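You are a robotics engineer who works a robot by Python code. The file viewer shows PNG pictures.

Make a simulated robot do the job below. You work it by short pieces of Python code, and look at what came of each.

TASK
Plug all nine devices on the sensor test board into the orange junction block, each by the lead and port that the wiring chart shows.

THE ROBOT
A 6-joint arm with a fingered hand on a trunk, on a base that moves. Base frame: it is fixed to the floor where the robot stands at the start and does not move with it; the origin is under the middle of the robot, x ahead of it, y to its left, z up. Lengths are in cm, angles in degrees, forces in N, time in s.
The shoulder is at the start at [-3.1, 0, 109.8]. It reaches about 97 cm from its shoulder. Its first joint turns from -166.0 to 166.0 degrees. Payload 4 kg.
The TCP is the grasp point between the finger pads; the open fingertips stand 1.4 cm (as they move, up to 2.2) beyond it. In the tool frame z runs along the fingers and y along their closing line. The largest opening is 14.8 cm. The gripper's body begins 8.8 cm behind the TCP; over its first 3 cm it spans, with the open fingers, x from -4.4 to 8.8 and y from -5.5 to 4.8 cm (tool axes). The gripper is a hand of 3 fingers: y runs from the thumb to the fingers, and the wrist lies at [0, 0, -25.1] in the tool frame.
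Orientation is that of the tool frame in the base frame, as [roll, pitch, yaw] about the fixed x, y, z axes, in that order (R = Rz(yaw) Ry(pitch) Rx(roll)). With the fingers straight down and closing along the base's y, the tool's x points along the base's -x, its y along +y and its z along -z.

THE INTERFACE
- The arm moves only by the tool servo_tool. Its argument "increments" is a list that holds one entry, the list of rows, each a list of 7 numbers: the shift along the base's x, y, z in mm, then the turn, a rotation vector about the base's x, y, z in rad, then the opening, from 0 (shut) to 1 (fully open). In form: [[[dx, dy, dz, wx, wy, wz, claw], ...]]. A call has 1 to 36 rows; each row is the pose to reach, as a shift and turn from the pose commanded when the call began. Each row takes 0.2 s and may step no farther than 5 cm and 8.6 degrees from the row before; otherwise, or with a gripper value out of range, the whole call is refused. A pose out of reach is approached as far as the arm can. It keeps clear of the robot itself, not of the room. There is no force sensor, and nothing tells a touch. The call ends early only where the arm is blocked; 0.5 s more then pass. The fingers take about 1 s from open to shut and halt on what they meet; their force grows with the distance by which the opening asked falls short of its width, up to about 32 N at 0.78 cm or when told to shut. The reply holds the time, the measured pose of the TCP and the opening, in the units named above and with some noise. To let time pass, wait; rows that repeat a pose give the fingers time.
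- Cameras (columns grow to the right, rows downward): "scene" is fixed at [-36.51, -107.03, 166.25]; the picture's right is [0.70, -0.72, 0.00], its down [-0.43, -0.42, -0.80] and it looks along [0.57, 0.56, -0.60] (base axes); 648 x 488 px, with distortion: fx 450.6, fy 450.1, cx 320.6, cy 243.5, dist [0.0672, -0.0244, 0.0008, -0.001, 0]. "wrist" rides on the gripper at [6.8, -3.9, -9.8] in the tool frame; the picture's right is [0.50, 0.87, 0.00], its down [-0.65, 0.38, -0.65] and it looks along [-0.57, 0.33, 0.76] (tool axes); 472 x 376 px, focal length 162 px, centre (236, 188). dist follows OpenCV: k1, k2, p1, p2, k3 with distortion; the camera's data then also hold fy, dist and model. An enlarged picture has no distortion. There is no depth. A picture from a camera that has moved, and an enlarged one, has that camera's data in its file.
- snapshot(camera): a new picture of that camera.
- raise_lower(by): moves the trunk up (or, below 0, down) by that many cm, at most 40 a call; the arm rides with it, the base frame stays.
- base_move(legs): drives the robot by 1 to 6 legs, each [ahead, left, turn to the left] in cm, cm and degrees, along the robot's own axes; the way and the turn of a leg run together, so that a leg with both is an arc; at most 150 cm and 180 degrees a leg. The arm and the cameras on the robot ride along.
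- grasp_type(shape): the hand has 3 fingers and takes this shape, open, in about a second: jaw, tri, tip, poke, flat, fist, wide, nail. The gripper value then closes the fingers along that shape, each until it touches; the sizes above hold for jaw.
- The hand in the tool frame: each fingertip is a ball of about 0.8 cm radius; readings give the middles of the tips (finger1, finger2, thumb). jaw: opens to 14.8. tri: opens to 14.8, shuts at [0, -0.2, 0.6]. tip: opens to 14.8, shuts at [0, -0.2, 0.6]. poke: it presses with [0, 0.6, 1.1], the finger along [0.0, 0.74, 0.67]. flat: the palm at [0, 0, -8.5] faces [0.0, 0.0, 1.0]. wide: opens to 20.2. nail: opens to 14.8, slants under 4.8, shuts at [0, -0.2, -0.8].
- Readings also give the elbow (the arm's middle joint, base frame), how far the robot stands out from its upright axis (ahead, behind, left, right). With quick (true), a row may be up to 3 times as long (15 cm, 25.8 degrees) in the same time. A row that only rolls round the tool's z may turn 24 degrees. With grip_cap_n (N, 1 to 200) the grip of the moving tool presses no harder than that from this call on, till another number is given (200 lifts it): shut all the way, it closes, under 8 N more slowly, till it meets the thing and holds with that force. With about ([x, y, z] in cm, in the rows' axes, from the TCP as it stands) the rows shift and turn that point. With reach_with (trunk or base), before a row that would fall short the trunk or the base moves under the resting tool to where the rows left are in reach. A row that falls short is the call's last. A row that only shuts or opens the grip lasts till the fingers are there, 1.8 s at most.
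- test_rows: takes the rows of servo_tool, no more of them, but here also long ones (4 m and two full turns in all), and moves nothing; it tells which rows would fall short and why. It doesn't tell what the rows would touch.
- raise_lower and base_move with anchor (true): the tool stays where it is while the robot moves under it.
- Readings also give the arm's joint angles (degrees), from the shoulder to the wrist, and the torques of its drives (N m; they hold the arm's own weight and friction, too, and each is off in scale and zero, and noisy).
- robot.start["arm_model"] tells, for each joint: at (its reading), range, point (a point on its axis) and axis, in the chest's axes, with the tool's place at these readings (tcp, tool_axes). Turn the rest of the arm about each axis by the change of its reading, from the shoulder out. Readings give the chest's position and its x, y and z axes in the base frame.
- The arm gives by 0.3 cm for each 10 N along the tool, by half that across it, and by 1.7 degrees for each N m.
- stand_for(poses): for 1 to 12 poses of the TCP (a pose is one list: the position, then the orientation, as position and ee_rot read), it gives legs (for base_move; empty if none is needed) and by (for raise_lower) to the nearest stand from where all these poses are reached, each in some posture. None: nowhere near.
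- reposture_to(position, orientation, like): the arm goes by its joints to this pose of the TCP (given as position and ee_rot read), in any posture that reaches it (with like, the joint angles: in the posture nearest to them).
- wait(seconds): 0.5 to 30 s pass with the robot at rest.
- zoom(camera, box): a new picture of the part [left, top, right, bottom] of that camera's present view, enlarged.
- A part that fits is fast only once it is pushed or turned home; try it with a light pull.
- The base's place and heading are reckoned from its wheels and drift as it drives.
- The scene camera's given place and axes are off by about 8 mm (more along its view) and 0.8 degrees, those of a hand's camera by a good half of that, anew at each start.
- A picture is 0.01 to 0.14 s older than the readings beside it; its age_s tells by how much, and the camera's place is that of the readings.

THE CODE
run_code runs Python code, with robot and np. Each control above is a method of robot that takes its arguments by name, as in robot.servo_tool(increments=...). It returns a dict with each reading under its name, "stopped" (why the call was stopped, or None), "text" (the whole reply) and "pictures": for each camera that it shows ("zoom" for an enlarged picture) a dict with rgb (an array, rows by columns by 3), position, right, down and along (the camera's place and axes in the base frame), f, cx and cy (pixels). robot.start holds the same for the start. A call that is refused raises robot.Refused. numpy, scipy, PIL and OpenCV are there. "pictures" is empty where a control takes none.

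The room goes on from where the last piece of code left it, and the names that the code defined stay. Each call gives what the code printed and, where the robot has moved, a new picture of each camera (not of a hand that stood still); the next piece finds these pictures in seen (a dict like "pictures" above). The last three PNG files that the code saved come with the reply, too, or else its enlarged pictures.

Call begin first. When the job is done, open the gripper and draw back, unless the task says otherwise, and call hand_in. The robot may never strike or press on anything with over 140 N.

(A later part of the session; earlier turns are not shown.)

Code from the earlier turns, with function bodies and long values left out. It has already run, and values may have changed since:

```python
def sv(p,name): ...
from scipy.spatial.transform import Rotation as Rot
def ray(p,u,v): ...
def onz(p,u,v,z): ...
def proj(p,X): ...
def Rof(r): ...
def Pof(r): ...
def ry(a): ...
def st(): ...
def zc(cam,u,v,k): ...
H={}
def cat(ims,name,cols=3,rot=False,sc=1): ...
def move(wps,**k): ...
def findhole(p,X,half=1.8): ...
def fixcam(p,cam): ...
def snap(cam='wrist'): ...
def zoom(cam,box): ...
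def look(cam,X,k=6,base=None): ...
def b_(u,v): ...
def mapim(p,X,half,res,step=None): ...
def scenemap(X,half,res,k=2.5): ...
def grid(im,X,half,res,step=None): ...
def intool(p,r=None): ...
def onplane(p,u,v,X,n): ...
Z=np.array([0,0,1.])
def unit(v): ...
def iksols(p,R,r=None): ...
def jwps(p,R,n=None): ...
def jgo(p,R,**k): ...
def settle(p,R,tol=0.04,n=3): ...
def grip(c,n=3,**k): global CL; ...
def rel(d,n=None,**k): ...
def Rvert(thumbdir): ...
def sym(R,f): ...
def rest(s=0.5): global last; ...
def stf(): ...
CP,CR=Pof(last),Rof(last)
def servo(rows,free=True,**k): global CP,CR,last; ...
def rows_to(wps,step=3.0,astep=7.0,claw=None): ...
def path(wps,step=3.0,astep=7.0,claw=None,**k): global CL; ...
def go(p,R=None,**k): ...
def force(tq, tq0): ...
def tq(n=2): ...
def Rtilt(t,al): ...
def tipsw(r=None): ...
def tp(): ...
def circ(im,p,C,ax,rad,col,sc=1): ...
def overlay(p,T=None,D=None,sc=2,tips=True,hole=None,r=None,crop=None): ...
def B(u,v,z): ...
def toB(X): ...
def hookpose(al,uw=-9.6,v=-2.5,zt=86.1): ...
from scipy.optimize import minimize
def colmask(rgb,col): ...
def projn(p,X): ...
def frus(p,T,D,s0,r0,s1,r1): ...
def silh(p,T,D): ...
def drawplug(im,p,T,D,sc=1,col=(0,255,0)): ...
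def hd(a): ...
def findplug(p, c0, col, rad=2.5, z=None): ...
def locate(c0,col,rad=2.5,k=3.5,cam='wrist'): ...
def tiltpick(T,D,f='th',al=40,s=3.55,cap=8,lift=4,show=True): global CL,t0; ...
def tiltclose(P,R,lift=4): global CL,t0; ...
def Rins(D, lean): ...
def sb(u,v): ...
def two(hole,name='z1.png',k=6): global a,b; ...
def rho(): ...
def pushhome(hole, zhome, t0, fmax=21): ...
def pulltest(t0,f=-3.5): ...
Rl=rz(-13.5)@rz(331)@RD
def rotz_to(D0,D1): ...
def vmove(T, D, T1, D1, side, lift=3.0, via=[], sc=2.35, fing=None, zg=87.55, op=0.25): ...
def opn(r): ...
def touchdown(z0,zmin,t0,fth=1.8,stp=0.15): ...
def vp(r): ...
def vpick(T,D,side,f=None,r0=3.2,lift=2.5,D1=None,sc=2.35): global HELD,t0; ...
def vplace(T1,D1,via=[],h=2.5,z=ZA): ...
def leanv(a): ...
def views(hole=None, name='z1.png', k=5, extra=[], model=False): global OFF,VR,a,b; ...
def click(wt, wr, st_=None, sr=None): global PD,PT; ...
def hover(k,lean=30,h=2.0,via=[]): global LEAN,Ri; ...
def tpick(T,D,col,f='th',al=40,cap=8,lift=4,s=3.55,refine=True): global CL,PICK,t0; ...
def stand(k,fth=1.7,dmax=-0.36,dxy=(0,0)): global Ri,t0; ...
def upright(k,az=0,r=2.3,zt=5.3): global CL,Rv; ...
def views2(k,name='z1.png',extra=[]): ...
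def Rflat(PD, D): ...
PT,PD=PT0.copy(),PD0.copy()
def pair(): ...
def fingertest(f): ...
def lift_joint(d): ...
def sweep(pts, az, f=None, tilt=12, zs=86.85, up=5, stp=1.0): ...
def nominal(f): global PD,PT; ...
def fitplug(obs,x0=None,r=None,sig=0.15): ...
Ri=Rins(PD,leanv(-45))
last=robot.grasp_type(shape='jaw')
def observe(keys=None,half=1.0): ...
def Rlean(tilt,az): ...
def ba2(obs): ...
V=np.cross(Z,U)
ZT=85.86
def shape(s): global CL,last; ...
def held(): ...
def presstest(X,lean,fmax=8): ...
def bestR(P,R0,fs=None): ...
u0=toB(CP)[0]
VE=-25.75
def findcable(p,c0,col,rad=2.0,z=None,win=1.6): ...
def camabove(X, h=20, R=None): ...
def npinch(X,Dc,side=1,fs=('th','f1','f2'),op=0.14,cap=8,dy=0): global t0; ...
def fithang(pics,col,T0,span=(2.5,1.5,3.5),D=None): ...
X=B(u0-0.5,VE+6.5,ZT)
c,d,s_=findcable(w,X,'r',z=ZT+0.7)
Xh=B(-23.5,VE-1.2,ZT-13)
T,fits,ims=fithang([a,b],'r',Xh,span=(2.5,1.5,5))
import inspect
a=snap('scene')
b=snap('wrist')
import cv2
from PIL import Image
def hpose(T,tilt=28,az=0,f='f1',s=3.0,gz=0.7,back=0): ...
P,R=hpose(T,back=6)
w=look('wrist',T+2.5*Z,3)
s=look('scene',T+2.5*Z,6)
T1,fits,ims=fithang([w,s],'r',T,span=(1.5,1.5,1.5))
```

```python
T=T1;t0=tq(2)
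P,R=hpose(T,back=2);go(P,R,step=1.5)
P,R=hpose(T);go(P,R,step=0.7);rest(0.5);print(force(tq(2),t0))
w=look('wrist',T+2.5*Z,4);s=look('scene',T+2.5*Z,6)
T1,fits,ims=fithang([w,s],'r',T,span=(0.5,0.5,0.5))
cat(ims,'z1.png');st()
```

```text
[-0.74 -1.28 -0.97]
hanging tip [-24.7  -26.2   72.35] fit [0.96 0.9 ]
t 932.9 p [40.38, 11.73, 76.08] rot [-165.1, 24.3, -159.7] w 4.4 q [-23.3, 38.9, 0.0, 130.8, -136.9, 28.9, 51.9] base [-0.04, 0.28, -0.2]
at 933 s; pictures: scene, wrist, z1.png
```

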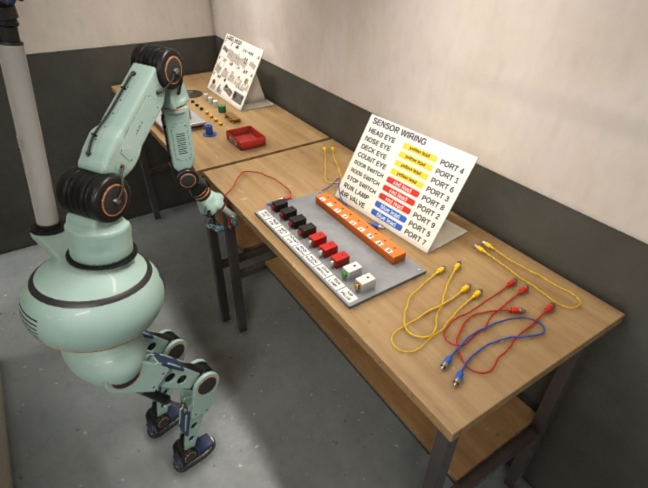

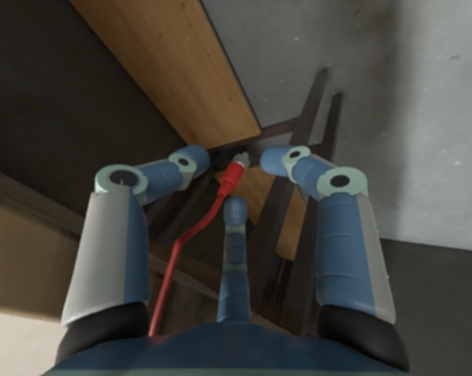

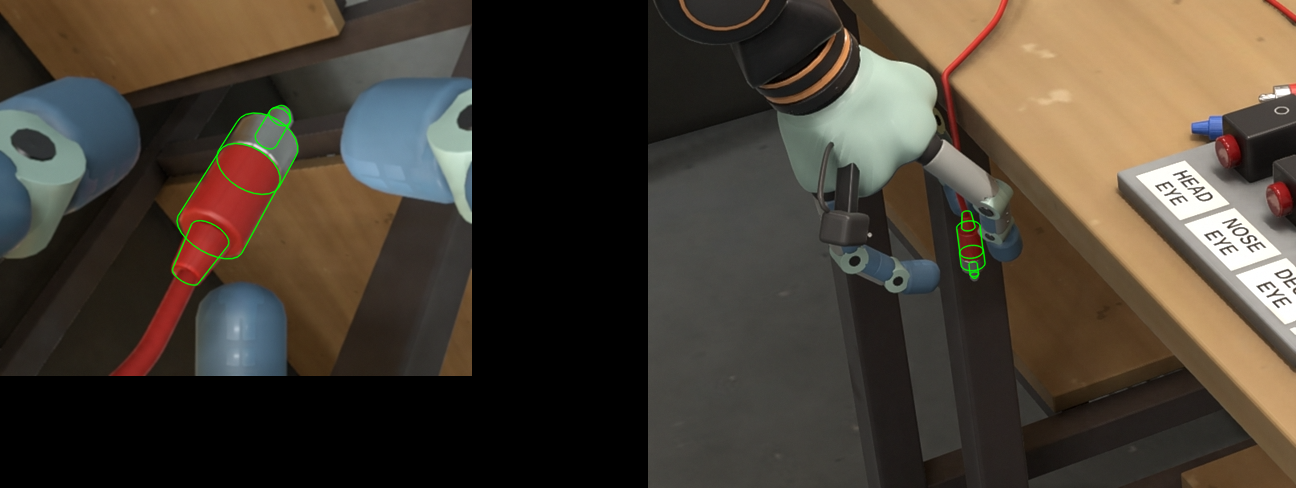

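```python
for r in (2.4,1.9): grip(opn(r),n=2)
print(rho())
grip(0,n=3,grip_cap_n=7);print(rho(),last['grip_width'],last['fingertips'])
grip(0,n=3,grip_cap_n=12);print(rho(),last['grip_width'],last['fingertips'])
w=zc('wrist',236,176,4);s=look('scene',T+2.5*Z,6)
cat([drawplug(p['rgb'].copy(),p,T,-Z) for p in (w,s)],'z1.png')
```

```text
[1.91 1.91 1.83]
[1.24 1.4  1.2 ] 1.11 [[1.06, 0.64, 0.59], [-1.21, 0.71, 0.58], [0.02, -1.2, 0.6]]
[1.18 1.34 1.14] 1.19 [[0.98, 0.65, 0.52], [-1.15, 0.69, 0.55], [0.02, -1.14, 0.45]]
at 936 s; pictures: scene, wrist, z1.png
```

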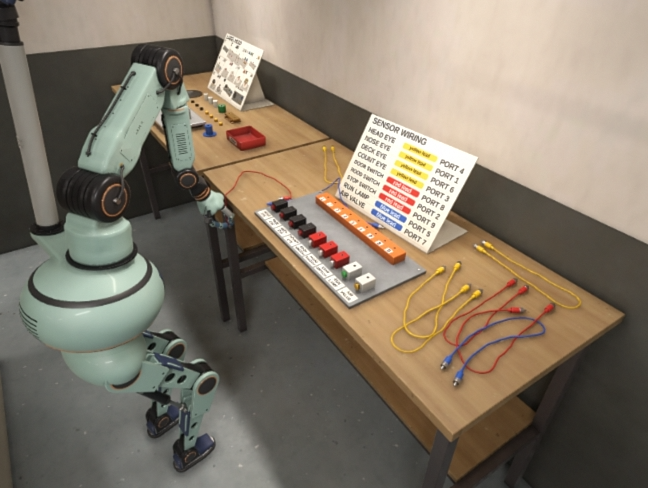

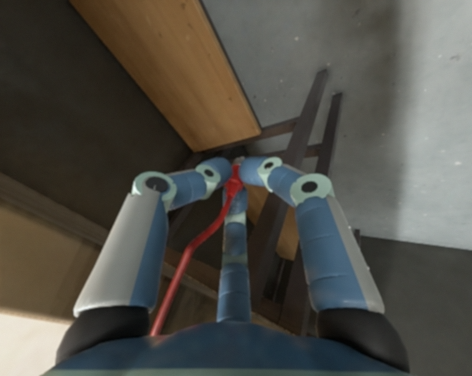

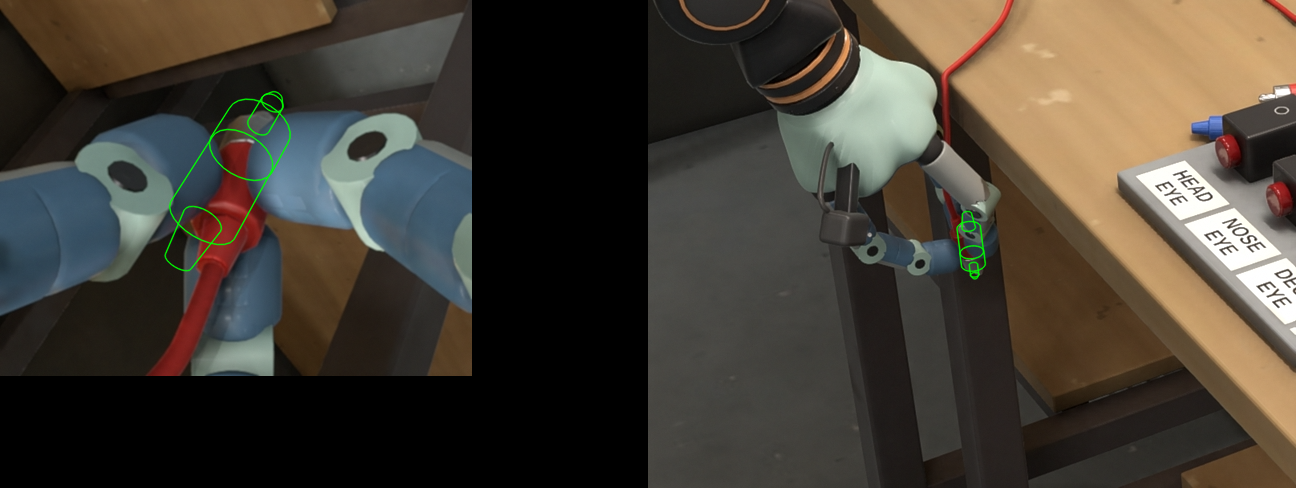

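```python
move([(CP-3*V+1*Z,CR),(CP-5*V+8*Z,CR),(CP-5*V+20*Z,CR)],step=1.8);print(rho())
Rv=sym(Rvert(-V),'f1')
jgo(B(-14,-20,100),Rv,step=2);rest();st();print(rho(),last['fingertips'])
w=zc('wrist',236,176,5);s=look('scene',CP-1.5*Z,6)
cat([w['rgb'],s['rgb']],'z1.png')
```

```text
[1.18 1.34 1.14]
t 943.1 p [44.36, -0.17, 100.34] rot [-179.9, -0.1, -162.8] w 1.12 q [0.1, 13.1, 0.0, 105.0, -0.1, 53.0, -107.3] base [-0.04, 0.28, -0.2]
[1.13 1.34 1.14] [[0.99, 0.54, 0.54], [-1.15, 0.69, 0.55], [0.02, -1.14, 0.45]]
at 945 s; pictures: scene, wrist, z1.png
```

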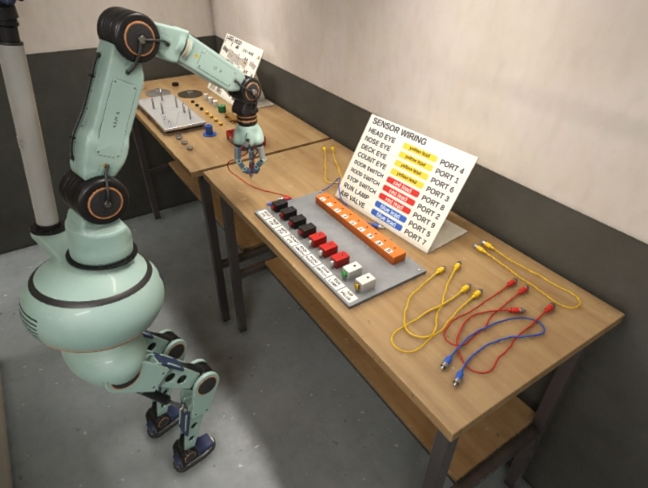

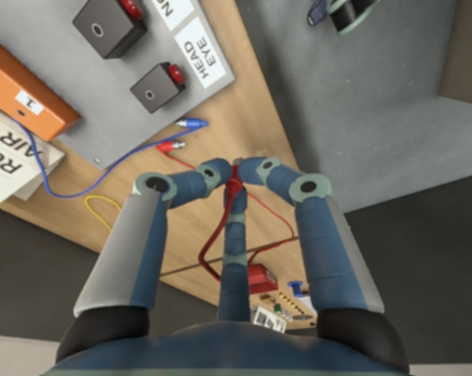

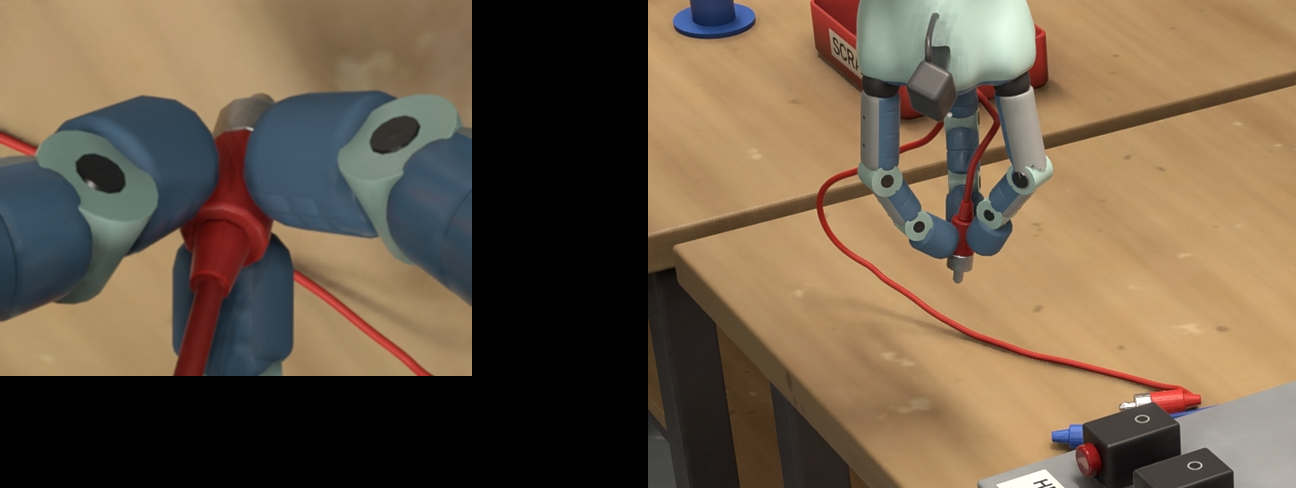

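```python
def inhand(col,x0=None,show=True,name='z1.png',hole=None):
    global PT,PD,VR,wI,sI
    VR=last;wI=zc('wrist',236,176,5);q=intool(wI,VR);ft=np.array(VR['fingertips'])
    L=colmask(wI['rgb'],col);a=wI['rgb'].astype(np.float32)+3
    occ=np.zeros(L.shape,np.uint8)
    for i in (0,2):
        f=ft[i];rad=unit(np.r_[f[:2],0])
        for s in np.linspace(0,1.5,6):
            c=f+s*(0.8*rad-0.6*Z);d=(c-q['position'])@q['along'];cv2.circle(occ,tuple(np.round(proj(q,c)).astype(int).tolist()),int(1.0*q['f']/d),1,-1)
    fing=(a[...,2]>a[...,0]*1.12)&(L<0.5)
    fing=cv2.dilate(fing.astype(np.uint8),np.ones((3,3),np.uint8))>0
    W=np.where((occ>0)&fing,0,L-0.5).astype(np.float32);ppc=(q['f']/13)**2
    def un(x): D=unit(np.array([x[3]/2,x[4]/2,1]));return np.array([x[0],x[1],0.55])+x[2]*D,D
    def f(x):
        T,D=un(x);m=silh(q,T,D)
        v=ft-T;dd=np.linalg.norm(v-np.outer(v@D,D),axis=1)
        return -(m*W).sum()/255/ppc+0.002*(((dd-dd.mean())/0.05)**2).sum()
    best=None
    for st0 in ([x0] if x0 is not None else [[0,0,3,0,0],[0,0,2.6,0.4,0.25],[0,0,3.3,0.4,0.25],[0,0,3,-0.3,0.3],[0,0,3,0,-0.4]]):
        x=np.array(st0,float)
        for sc in (0.25,0.08): r=minimize(f,x,method='Nelder-Mead',options=dict(initial_simplex=np.r_[[x],x+np.eye(5)*sc],xatol=0.004,fatol=2e-4));x=r.x
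        if best is None or r.fun<best.fun: best=r
    PT,PD=un(best.x);print('inhand tip',PT,'dir',PD,'tilt %.1f'%np.degrees(np.arccos(PD[2])),'s %.2f'%best.x[2],'score %.3f'%best.fun)
    if show: showhand(name,hole)
    return best.x
def showhand(name='z1.png',hole=None,extra=[]):
    global wI,sI,VR,SO
    VR=last;wI=zc('wrist',236,176,5);Tw=Pof(VR)+Rof(VR)@PT;Dw=Rof(VR)@PD;sI=look('scene',Tw+1*Z,6)
    ims=[]
    for p,sc in ((wI,2),(sI,4)):
        im=cv2.resize(p['rgb'],None,fx=sc,fy=sc,interpolation=cv2.INTER_CUBIC)
        if hole is not None: circ(im,p,hole,Z,0.42,(0,255,255),sc)
        if p is wI: drawplug(im,p,Tw,Dw,sc);im=im[60:660,172:772]
        else:
            u,v=((proj(p,Tw-0.25*Dw)+.5)*sc-.5);cv2.circle(im,(int(u*16),int(v*16)),int(16*sc*0.25*p['f']/((Tw-p['position'])@p['along'])),(0,255,0),1,cv2.LINE_AA,4)
            circ(im,p,Tw-1.9*Dw,Dw,0.72,(0,255,0),sc);circ(im,p,Tw-4.7*Dw,Dw,0.27,(0,255,0),sc)
            SO=np.array([int(u)-300,int(v)-400]);SO=np.clip(SO,0,[648*4-600,488*4-600]);im=im[SO[1]:SO[1]+600,SO[0]:SO[0]+600]
        ims.append(im)
    cat(ims+extra,name)
x=inhand('r')
```

```text
inhand tip [0.54 0.57 3.84] dir [0.19 0.11 0.98] tilt 12.6 s 3.37 score -0.936
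at 945 s; pictures: z1.png
```

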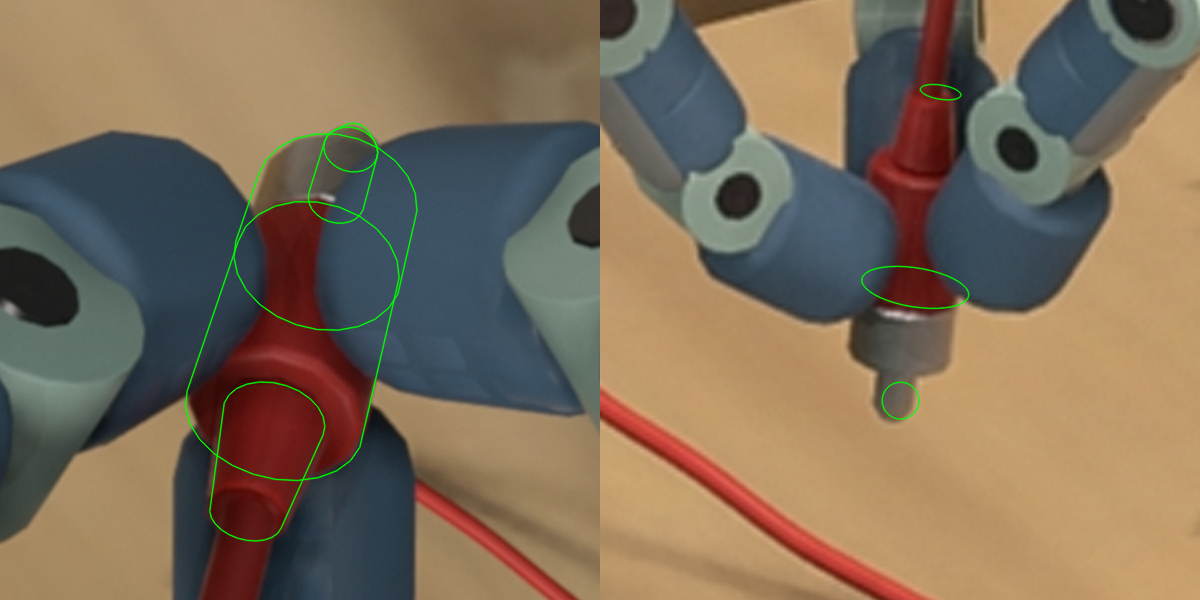

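```python
def Rfor(R0):
    d=R0@PD;ax=np.cross(d,-Z);a=np.arctan2(np.linalg.norm(ax),d@-Z)
    return Rot.from_rotvec(unit(ax)*a).as_matrix()@R0
def over(k,R0,h=0.6,via=[],hz=5.5):
    global Ri
    Ri=Rfor(R0);pp=lambda h:H[k]+h*Z-Ri@PT
    move([(np.array(v,float),CR) for v in via]+[(pp(hz),Ri)],step=2.5,astep=6);go(pp(1.6),Ri,step=1.5);go(pp(h),Ri,step=0.5);rest()
    print('over',k,'tip off',toB(Pof(last)+Rof(last)@PT)-toB(H[k]),rho(),last['joint angles'])
over('p2',Rv,via=[B(-4,-8,101)])
x=inhand('r',x,hole=H['p2'])
```

```text
over p2 tip off [-0.08  0.06  0.61] [1.13 1.34 1.14] [21.0, 37.8, 0.0, 73.8, 6.5, 47.9, -131.3]
inhand tip [0.6  0.37 3.81] dir [0.22 0.08 0.97] tilt 13.4 s 3.35 score -0.975
at 951 s; pictures: scene, wrist, z1.png
```

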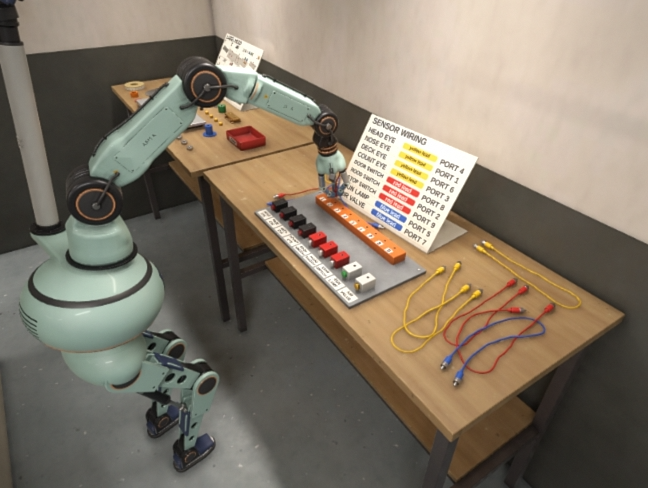

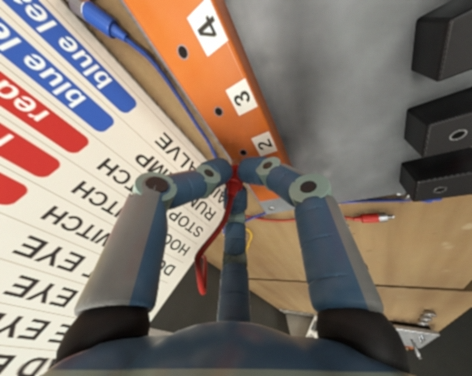

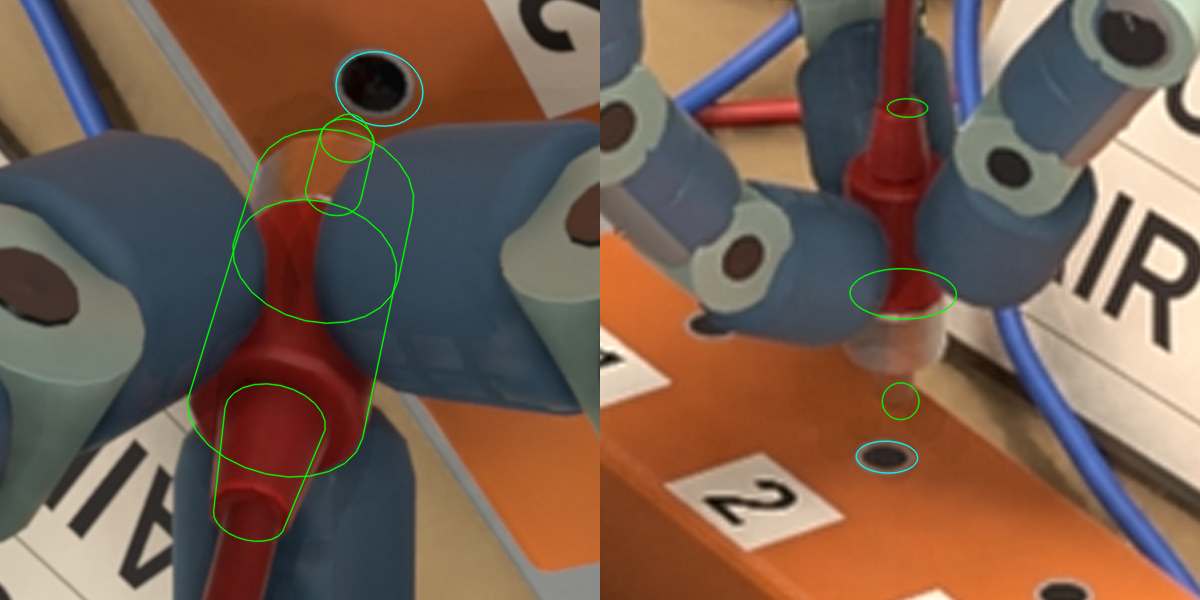

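```python
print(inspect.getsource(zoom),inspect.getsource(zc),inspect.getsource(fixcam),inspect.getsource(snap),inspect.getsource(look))
rz_=robot.zoom(camera='wrist',box=[189,138,283,214]);print([k for k in rz_]);p=rz_['pictures']['zoom'];print({k:v for k,v in p.items() if k!='rgb'})
QS=[]
for i in range(8):
    rest();q=intool(zc('wrist',236,176,5),last);QS.append(np.r_[q['position'],q['right'],q['down'],q['along']])
QS=np.array(QS);np.set_printoptions(precision=3,suppress=True);print(QS.mean(0),QS.std(0));np.set_printoptions(precision=2)
```

```text
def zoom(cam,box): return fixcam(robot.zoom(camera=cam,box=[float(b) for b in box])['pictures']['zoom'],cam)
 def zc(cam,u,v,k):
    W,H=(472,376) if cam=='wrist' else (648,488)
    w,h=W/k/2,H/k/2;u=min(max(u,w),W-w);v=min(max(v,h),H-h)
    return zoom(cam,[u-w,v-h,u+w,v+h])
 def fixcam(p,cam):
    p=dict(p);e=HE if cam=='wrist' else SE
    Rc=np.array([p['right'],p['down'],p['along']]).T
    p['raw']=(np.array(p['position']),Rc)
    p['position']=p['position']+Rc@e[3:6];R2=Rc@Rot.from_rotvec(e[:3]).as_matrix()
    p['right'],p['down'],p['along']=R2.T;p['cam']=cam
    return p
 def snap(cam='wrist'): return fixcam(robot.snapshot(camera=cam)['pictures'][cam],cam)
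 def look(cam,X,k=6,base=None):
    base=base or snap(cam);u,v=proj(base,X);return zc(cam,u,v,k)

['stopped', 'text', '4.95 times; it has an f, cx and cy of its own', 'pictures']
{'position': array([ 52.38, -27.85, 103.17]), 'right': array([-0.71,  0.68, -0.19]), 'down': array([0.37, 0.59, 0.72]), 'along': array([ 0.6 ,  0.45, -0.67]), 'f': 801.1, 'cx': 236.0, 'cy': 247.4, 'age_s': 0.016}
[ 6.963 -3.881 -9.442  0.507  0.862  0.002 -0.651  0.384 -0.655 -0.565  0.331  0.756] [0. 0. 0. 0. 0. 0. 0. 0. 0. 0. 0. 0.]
at 955 s; pictures: scene, wrist, 1765_zoom.png, 1767_zoom.png, 1769_zoom.png
```

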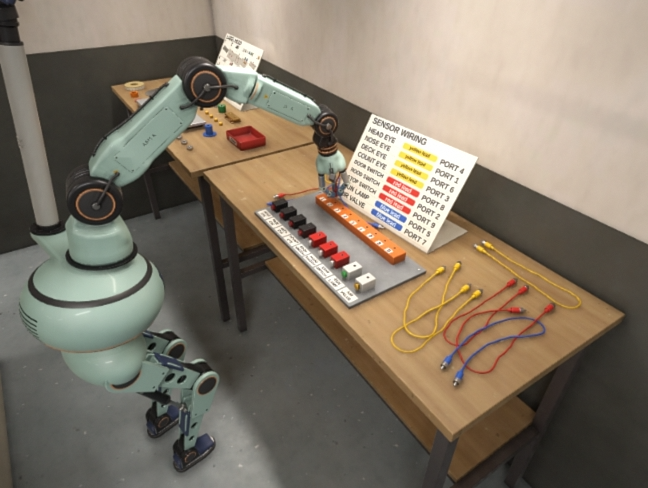

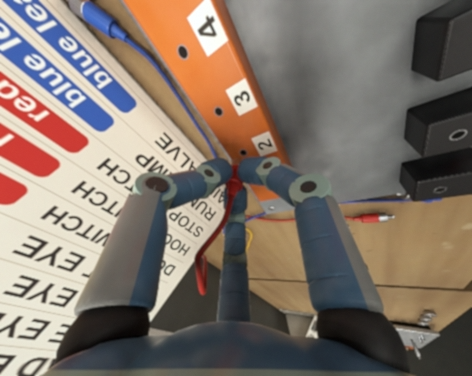

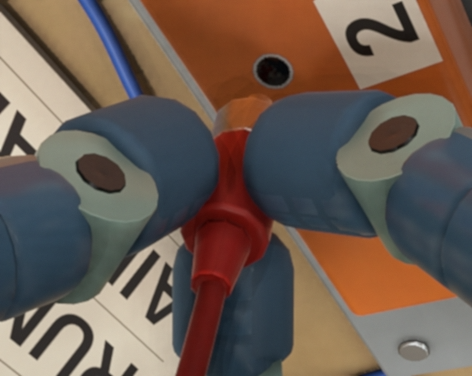

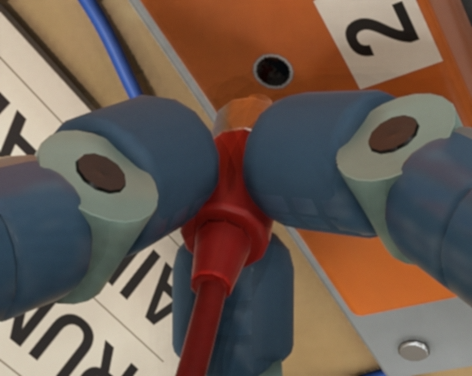

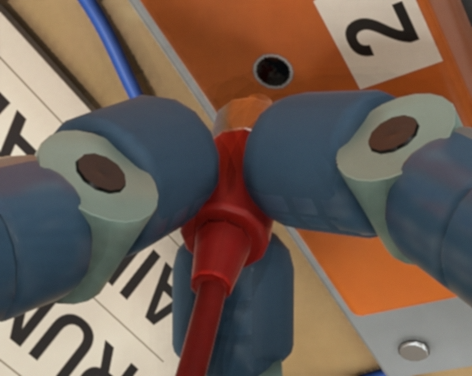

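```python
QS=[]
for d in ([0,0,.3],[0,0,-.3],[0,0,.3],[0,0,-.3]):
    rel(d);rest();q=intool(zc('wrist',236,176,5),last);QS.append(np.r_[q['position'],q['right'],q['down'],q['along']]);print(last['position'],last['ee_rot'],q['position']);x=inhand('r',x,show=False)
x=inhand('r',None,show=False)
showhand(hole=H['p2'])
```

```text
[59.84, -22.63, 94.82] [-173.6, 10.8, -162.4] [ 6.73 -3.59 -9.36]
inhand tip [0.27 0.42 3.6 ] dir [0.12 0.07 0.99] tilt 7.8 s 3.07 score -0.932
[59.87, -22.54, 94.61] [-173.6, 10.8, -162.4] [ 6.84 -3.65 -9.24]
inhand tip [0.42 0.45 3.84] dir [0.16 0.08 0.98] tilt 10.0 s 3.34 score -0.930
[59.8, -22.6, 94.81] [-173.6, 10.8, -162.4] [ 6.81 -3.67 -9.37]
inhand tip [0.37 0.4  3.7 ] dir [0.15 0.08 0.99] tilt 9.7 s 3.19 score -0.959
[59.91, -22.52, 94.55] [-173.6, 10.8, -162.4] [ 6.88 -3.88 -9.42]
inhand tip [0.59 0.37 3.75] dir [0.23 0.09 0.97] tilt 14.2 s 3.31 score -0.990
inhand tip [0.58 0.38 3.75] dir [0.22 0.1  0.97] tilt 14.1 s 3.30 score -0.987
at 959 s; pictures: scene, wrist, z1.png
```

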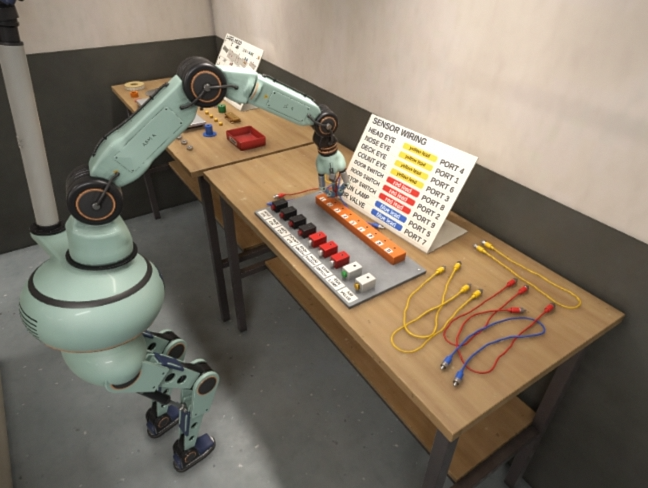

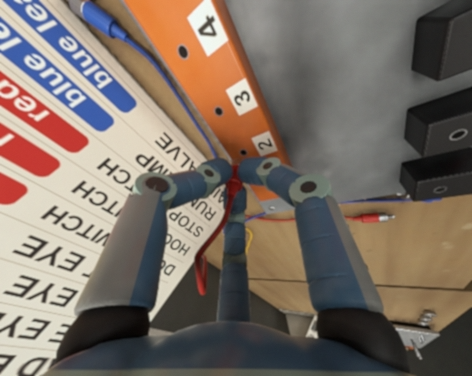

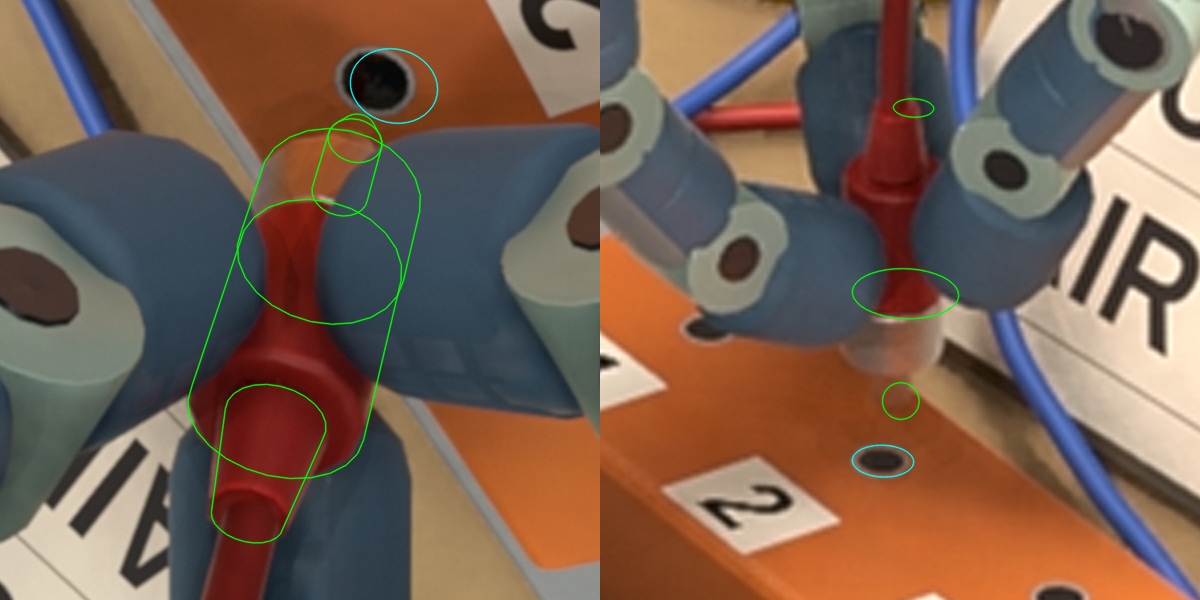

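```python
CT=np.array([6.8,-3.77,-9.42]);QA=np.array(QS).mean(0)[3:].reshape(3,3)
def tcam(p):
    q=dict(p);q['position']=CT.copy();q['right'],q['down'],q['along']=QA;return q
def wcam(p,r=None):
    r=r or last;P,R=Pof(r),Rof(r);q=dict(p);q['position']=P+R@CT;q['right'],q['down'],q['along']=QA@R.T;return q
src=inspect.getsource(inhand).replace("q=intool(wI,VR)","q=tcam(wI)");exec(src)
src=inspect.getsource(showhand).replace("wI=zc('wrist',236,176,5)","wI=wcam(zc('wrist',236,176,5))");exec(src)
x=inhand('r',None,show=False)
w=zc('wrist',236,176,5);q=tcam(w);im=cv2.resize(w['rgb'],None,fx=2,fy=2,interpolation=cv2.INTER_CUBIC)
for f in last['fingertips']: circ(im,q,np.array(f),np.array(f)-CT,0.8,(255,255,0),2)
drawplug(im,q,PT,PD,2)
X,s,hi=findhole(wcam(w),H['p2'],0.9);print('hole',toB(X)-toB(H['p2']),s,'tip-hole',toB(Pof(last)+Rof(last)@PT)-toB(X))
cat([im,hi],'z1.png')
```

```text
inhand tip [0.4  0.35 3.67] dir [0.17 0.08 0.98] tilt 10.9 s 3.18 score -0.982
hole [-0.01  0.14  0.  ] 1.1265120387077332 tip-hole [0.11 0.15 0.84]
at 959 s; pictures: z1.png
```

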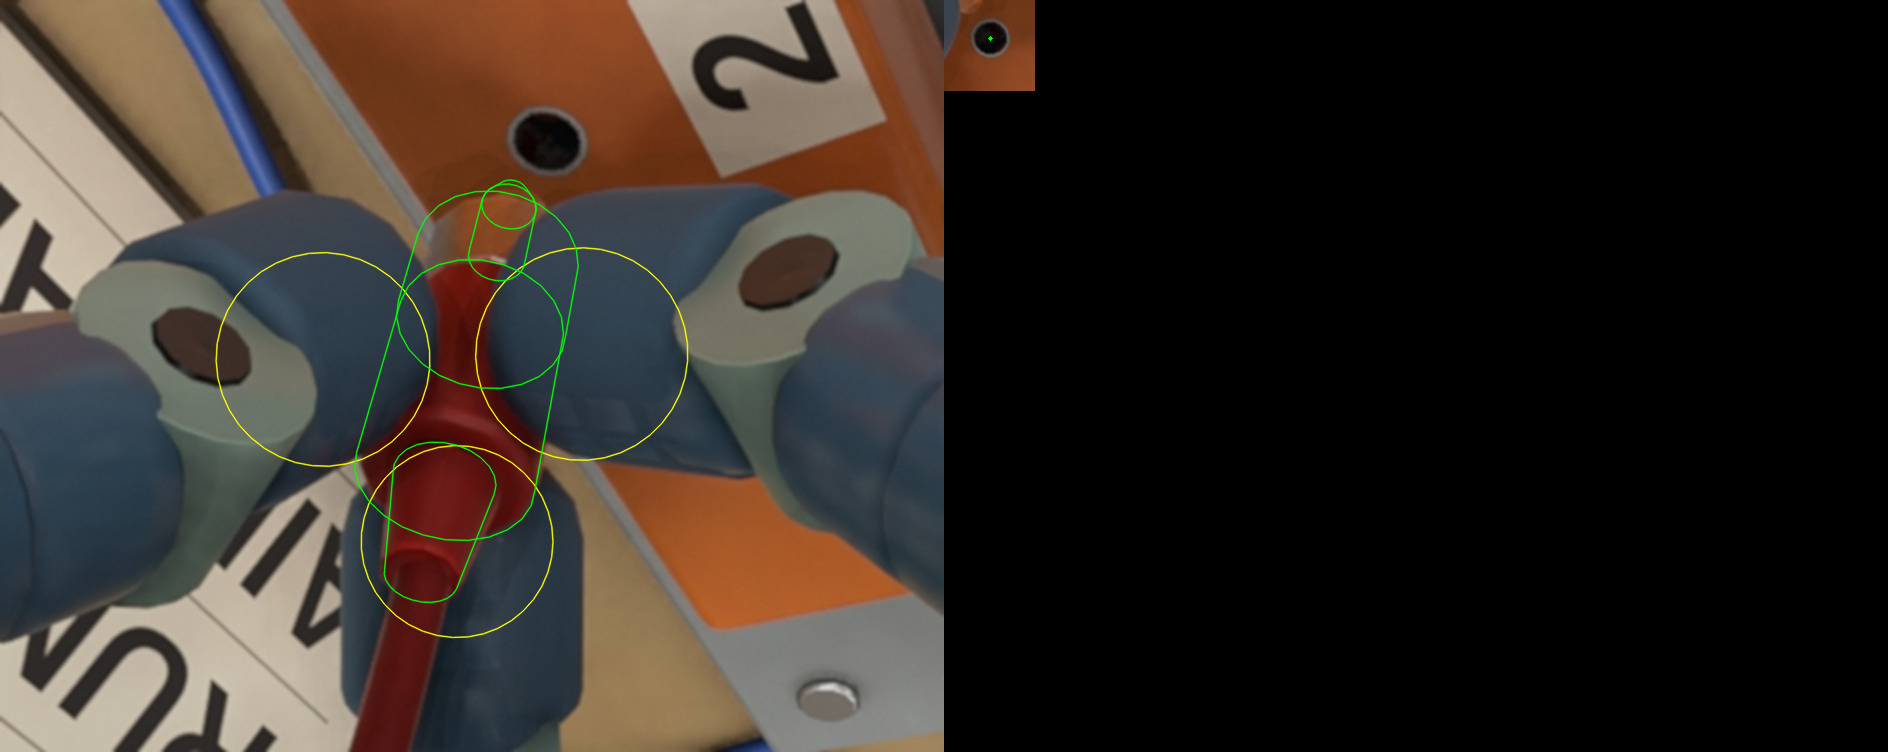

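```python
CT=np.array([6.7,-3.8,-9.5])
def inhand(col,x0=None,show=True,name='z1.png',hole=None):
    global PT,PD,VR,wI,sI
    VR=last;wI=zc('wrist',236,176,5);q=tcam(wI);ft=np.array(VR['fingertips'])
    L=colmask(wI['rgb'],col);a=wI['rgb'].astype(np.float32)+3
    occ=np.zeros(L.shape,np.uint8)
    for i in (0,2):
        f=ft[i];rad=unit(np.r_[f[:2],0])
        for s in np.linspace(0,1.5,6):
            c=f+s*(0.8*rad-0.6*Z);d=(c-q['position'])@q['along'];cv2.circle(occ,tuple(np.round(proj(q,c)).astype(int).tolist()),int(1.0*q['f']/d),1,-1)
    fing=(a[...,2]>a[...,0]*1.05)&(L<0.5)
    fing=cv2.dilate(fing.astype(np.uint8),np.ones((3,3),np.uint8))>0
    W=np.where((occ>0)&fing,0,L-0.5).astype(np.float32);ppc=(q['f']/13)**2
    def un(x): D=unit(np.array([x[3]/2,x[4]/2,1]));return np.array([x[0],x[1],0.55])+x[2]*D,D
    def f(x):
        T,D=un(x);m=silh(q,T,D)
        v=ft-T;dd=np.linalg.norm(v-np.outer(v@D,D),axis=1)
        return -(m*W).sum()/255/ppc+0.002*((((dd[0]+dd[2])/2-dd[1])/0.06)**2+((dd[0]-dd[2])/0.15)**2)
    best=None
    for st0 in ([x0] if x0 is not None else [[0,0,3,0,0],[0,0,2.6,0.4,0.25],[0,0,3.3,0.4,0.25],[0,0,3,-0.3,0.3],[0,0,3,0,-0.4]]):
        x=np.array(st0,float)
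        for sc in (0.25,0.08): r=minimize(f,x,method='Nelder-Mead',options=dict(initial_simplex=np.r_[[x],x+np.eye(5)*sc],xatol=0.004,fatol=2e-4));x=r.x
        if best is None or r.fun<best.fun: best=r
    PT,PD=un(best.x);print('inhand tip',PT,'dir',PD,'tilt %.1f'%np.degrees(np.arccos(PD[2])),'s %.2f'%best.x[2],'score %.3f'%best.fun)
    if show: showhand(name,hole)
    return best.x
def tipw(): return Pof(last)+Rof(last)@PT
def holeoff(k):
    X,s,hi=findhole(wcam(zc('wrist',236,176,5)),H[k],0.9);e=tipw()-X
    print(' hole seen at',(toB(X)-toB(H[k]))[:2],'s %.2f'%s,'tip-hole',toB(tipw())-toB(X));return e,s
def enter(k,e,fth=2.2):
    global t0
    rel([-e[0],-e[1],0.35-e[2]],n=2,free=False);rest();t0=tq(3);log=[]
    for d in (0.25,0.15,0.12,0.12):
        rel([0,0,-d],free=False);F=force(tq(2),t0);log.append('%.2f/%.1f'%((tipw()-H[k])[2],F[2]))
        if F[2]>fth: break
    print('enter',' '.join(log),F,rho());return F
x=inhand('r',None,show=False);e,s=holeoff('p2')
F=enter('p2',e)
showhand(hole=H['p2'])
```

```text
inhand tip [0.65 0.27 3.52] dir [0.26 0.07 0.96] tilt 15.3 s 3.08 score -0.994
 hole seen at [-0.08  0.27] s 1.14 tip-hole [ 0.36 -0.18  0.95]
enter 0.26/1.7 0.10/4.1 [-0.63 -0.19  4.1 ] [1.13 1.34 1.17]
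at 963 s; pictures: scene, wrist, z1.png
```

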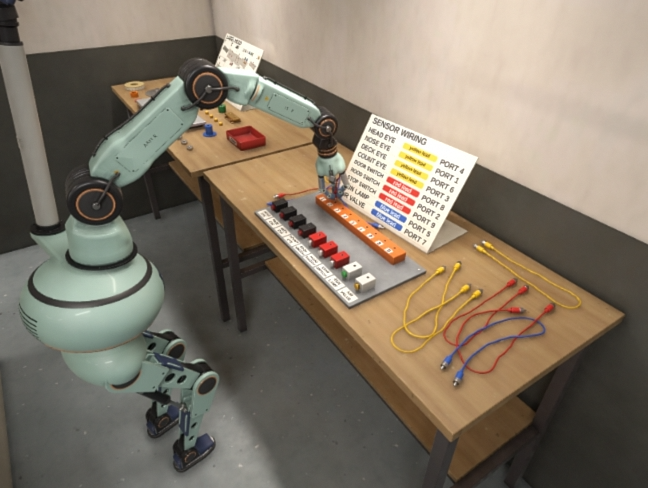

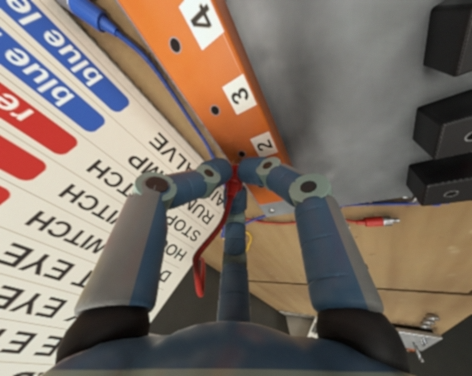

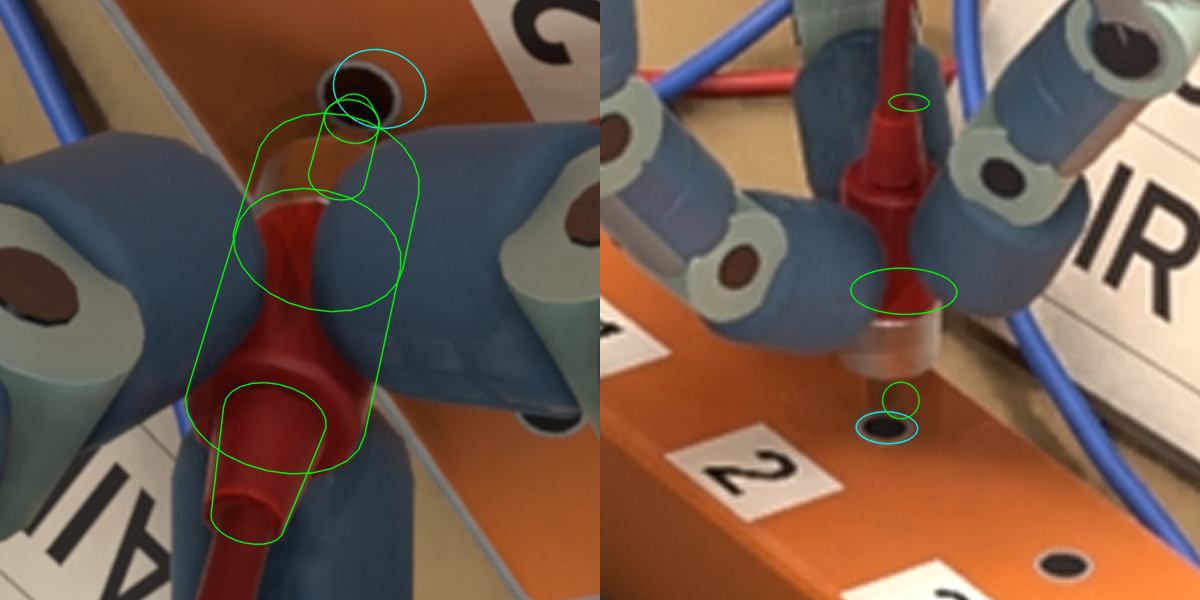

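```python
Rtouch=last;wT=zc('wrist',236,172,6);sT=look('scene',H['p2']+1.5*Z,6)
rel([0,0,0.9],n=2,free=False);rest()
w=zc('wrist',236,172,6)
u,v=proj(sT,H['p2']+1.5*Z).astype(int)
cat([cv2.resize(wT['rgb'][40:360,140:330],None,fx=3,fy=3,interpolation=cv2.INTER_CUBIC),cv2.resize(w['rgb'][40:360,140:330],None,fx=3,fy=3,interpolation=cv2.INTER_CUBIC),cv2.resize(sT['rgb'][v-70:v+50,u-35:u+36],None,fx=8,fy=8,interpolation=cv2.INTER_CUBIC)],'z1.png',3);print(u,v,w['f'],w['cx'],w['cy'])
```

```text
324 243 972.3 236.0 284.1
at 965 s; pictures: scene, wrist, z1.png
```

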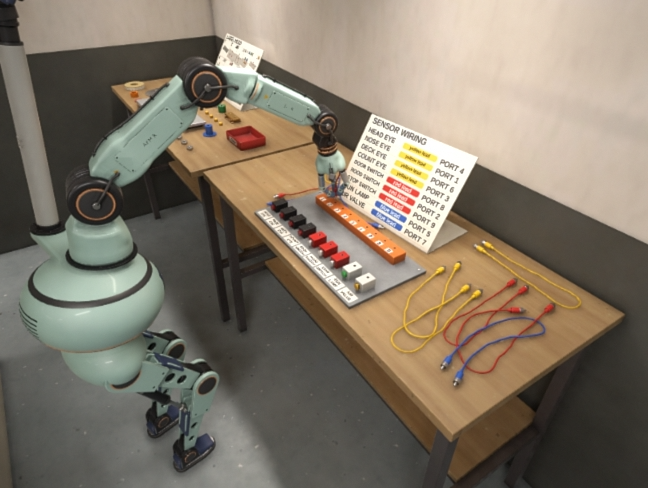

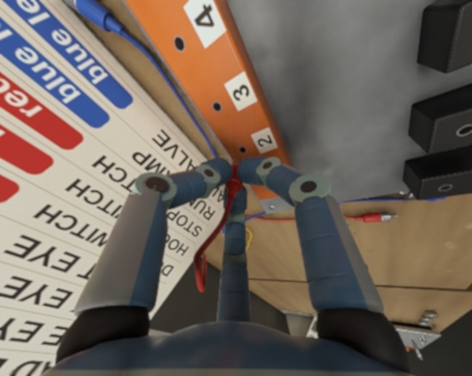

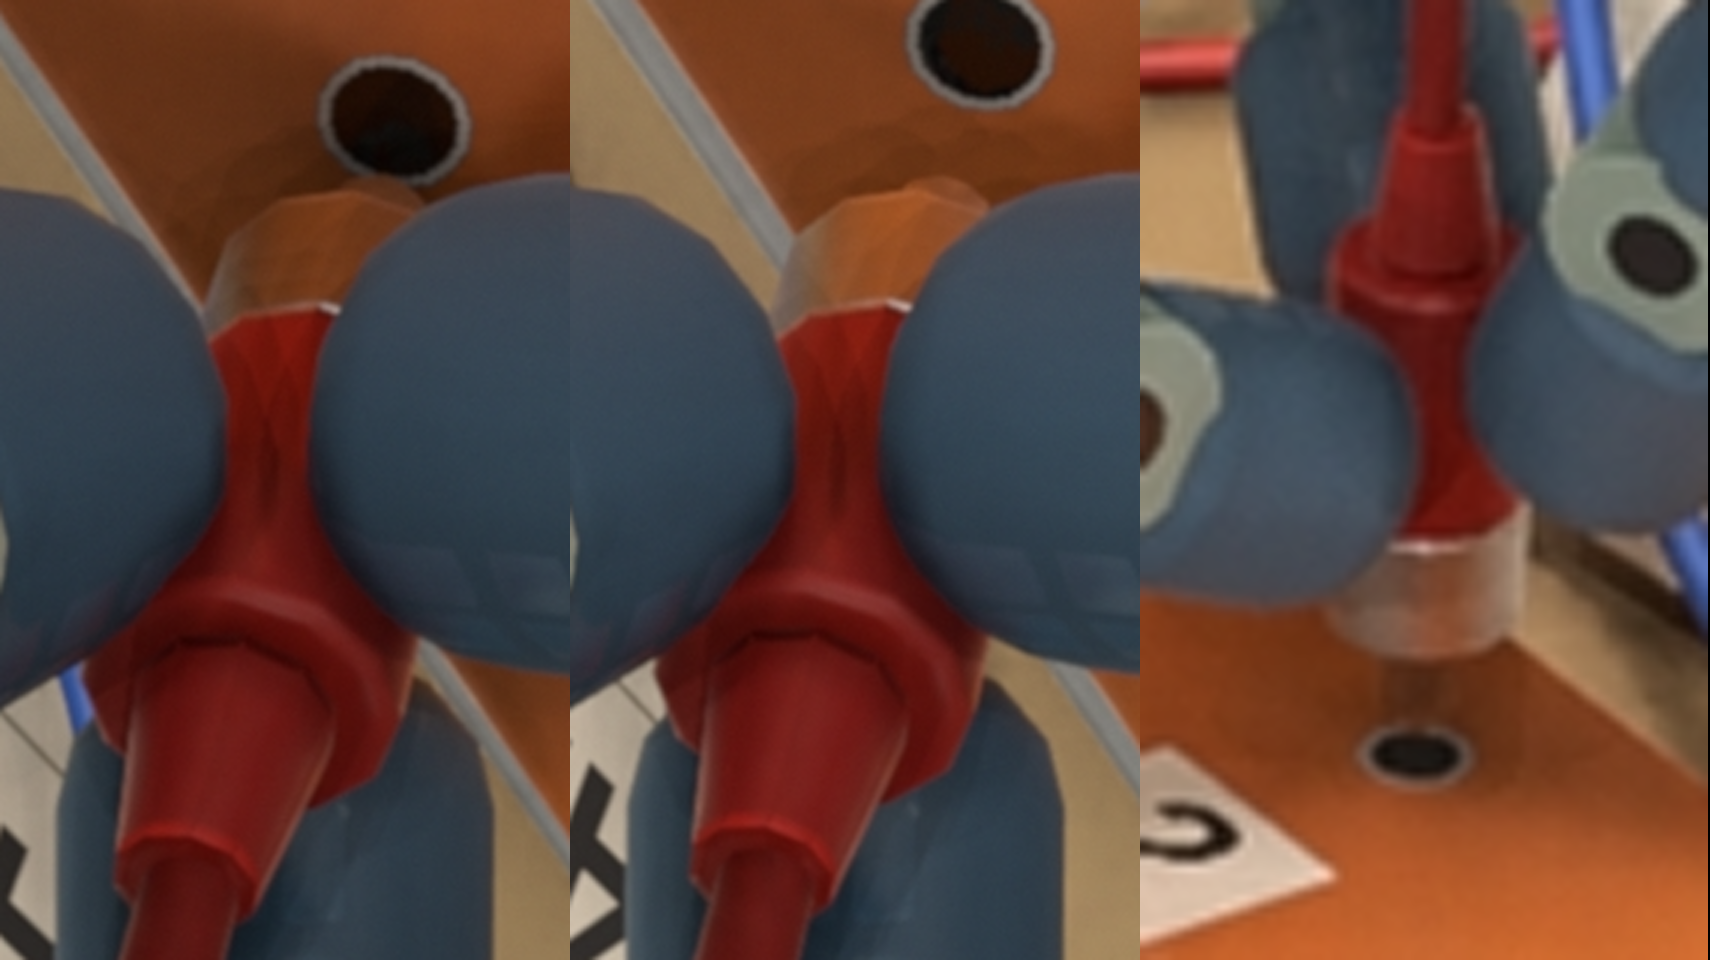

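```python
cv_=lambda p:((p[0]+.5)/3-.5+140,(p[1]+.5)/3-.5+40)
q=wcam(wT,Rtouch);C=onz(q,*cv_((375,227)),90.26);Ct=Rof(Rtouch).T@(C-Pof(Rtouch));print('sphere centre',toB(C)-toB(H['p2']),'tool',Ct)
X,s,hi=findhole(q,H['p2'],0.9);print('hole',toB(X)-toB(H['p2']),'C-X',toB(C)-toB(X))
Cs=onz(sT,324-35+(1415-1140+.5)/8-.5,243-70+(700+.5)/8-.5,90.26);print('scene',toB(Cs)-toB(H['p2']))
qt=tcam(wT);ft=np.array(Rtouch['fingertips'])
o,d1=ray(qt,*cv_((375,227)));o,d2=ray(qt,*cv_((188,880)))
for l1 in (14.0,14.2,14.4,14.6,14.8,15.0):
    A=o+l1*d1;b_=d2@(A-o);l2=b_-np.sqrt(max(0,4.45**2-(l1**2-b_**2)));Bq=o+l2*d2;D=unit(A-Bq);v=ft-A;dd=np.linalg.norm(v-np.outer(v@D,D),axis=1)
    print(l1,A,D,'tilt %.1f'%np.degrees(np.arccos(D[2])),dd)
print(np.linalg.norm(Ct-CT))
```

```text
sphere centre [-0.39  0.49  0.25] tool [0.19 0.47 3.44]
hole [-0.01  0.2   0.  ] C-X [-0.39  0.29  0.25]
scene [-0.27  0.13  0.25]
14.0 [0.66 0.16 2.49] [0.1  0.14 0.99] tilt 9.8 [0.83 1.8  1.12]
14.2 [0.58 0.22 2.67] [0.11 0.13 0.98] tilt 10.1 [0.89 1.66 1.12]
14.4 [0.49 0.27 2.84] [0.13 0.13 0.98] tilt 10.5 [0.97 1.52 1.13]
14.6 [0.4  0.33 3.01] [0.14 0.12 0.98] tilt 10.9 [1.06 1.37 1.17]
14.8 [0.32 0.38 3.18] [0.16 0.12 0.98] tilt 11.4 [1.18 1.21 1.23]
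15.0 [0.23 0.44 3.35] [0.17 0.11 0.98] tilt 12.0 [1.3  1.05 1.31]
15.097427947603279
at 965 s; pictures: none, as the robot has not moved
```

```python
def fromclicks(w,ptip,prel,ft=None,bias=0.12):
    global PT,PD
    ft=np.array(last['fingertips']) if ft is None else ft;q=tcam(w);o,d1=ray(q,*ptip);o,d2=ray(q,*prel)
    def g(l1):
        A=o+l1*d1;b_=d2@(A-o);l2=b_-np.sqrt(max(0,4.45**2-(l1**2-b_**2)));D=unit(A-o-l2*d2);v=ft-A;dd=np.linalg.norm(v-np.outer(v@D,D),axis=1);return A,D,dd
    ls=np.arange(12.5,16.5,0.02);e=[abs((g(l)[2][0]+g(l)[2][2])/2-g(l)[2][1]) for l in ls];l=ls[np.argmin(e)]
    A,D,dd=g(l+bias);PT,PD=A+0.25*D,D;print('in hand',PT,PD,'tilt %.1f'%np.degrees(np.arccos(D[2])),'s %.2f'%((PT[2]-.55)/D[2]),g(l)[2])
def enter2(k,X=None,fth=1.3):
    global t0
    if X is None:
        X,s,hi=findhole(wcam(zc('wrist',236,170,4.5)),H[k],0.9);print(' hole seen at',(toB(X)-toB(H[k]))[:2],'s %.2f'%s)
        if s<0.9: X=H[k]
    R=Rof(last);C=Pof(last)+R@(PT-0.25*PD);r=R@unit(PT-0.25*PD-CT);A=X+0.2*Z
    rel(A-0.8*r-C,n=2,free=False);rel(0.25*r,free=False);t0=tq(3);log=[];a=-0.55
    while a<0.55:
        rel(0.16*r,free=False);a+=0.16;F=force(tq(2),t0);log.append('%.2f:%.2f/%.1f,%.1f'%(a,(tipw()-H[k])[2],F[2],-F[:2]@unit(r[:2])))
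        if -F@r>fth: break
    print('enter',' '.join(log),rho());return F
fromclicks(w,cv_((945-570,228)),cv_((765-570,875)))
Ri=Rfor(Rv);go(H['p2']+0.9*Z-Ri@PT,Ri);rest()
F=enter2('p2')
showhand(hole=H['p2'])
```

```text
in hand [0.28 0.46 3.56] [0.16 0.11 0.98] tilt 11.3 s 3.07 [1.17 1.2  1.25]
 hole seen at [-0.11  0.32] s 1.09
enter -0.39:0.30/-0.2,0.1 -0.23:0.07/0.4,0.3 -0.07:0.02/2.7,1.2 [1.13 1.34 1.06]
at 971 s; pictures: scene, wrist, z1.png
```

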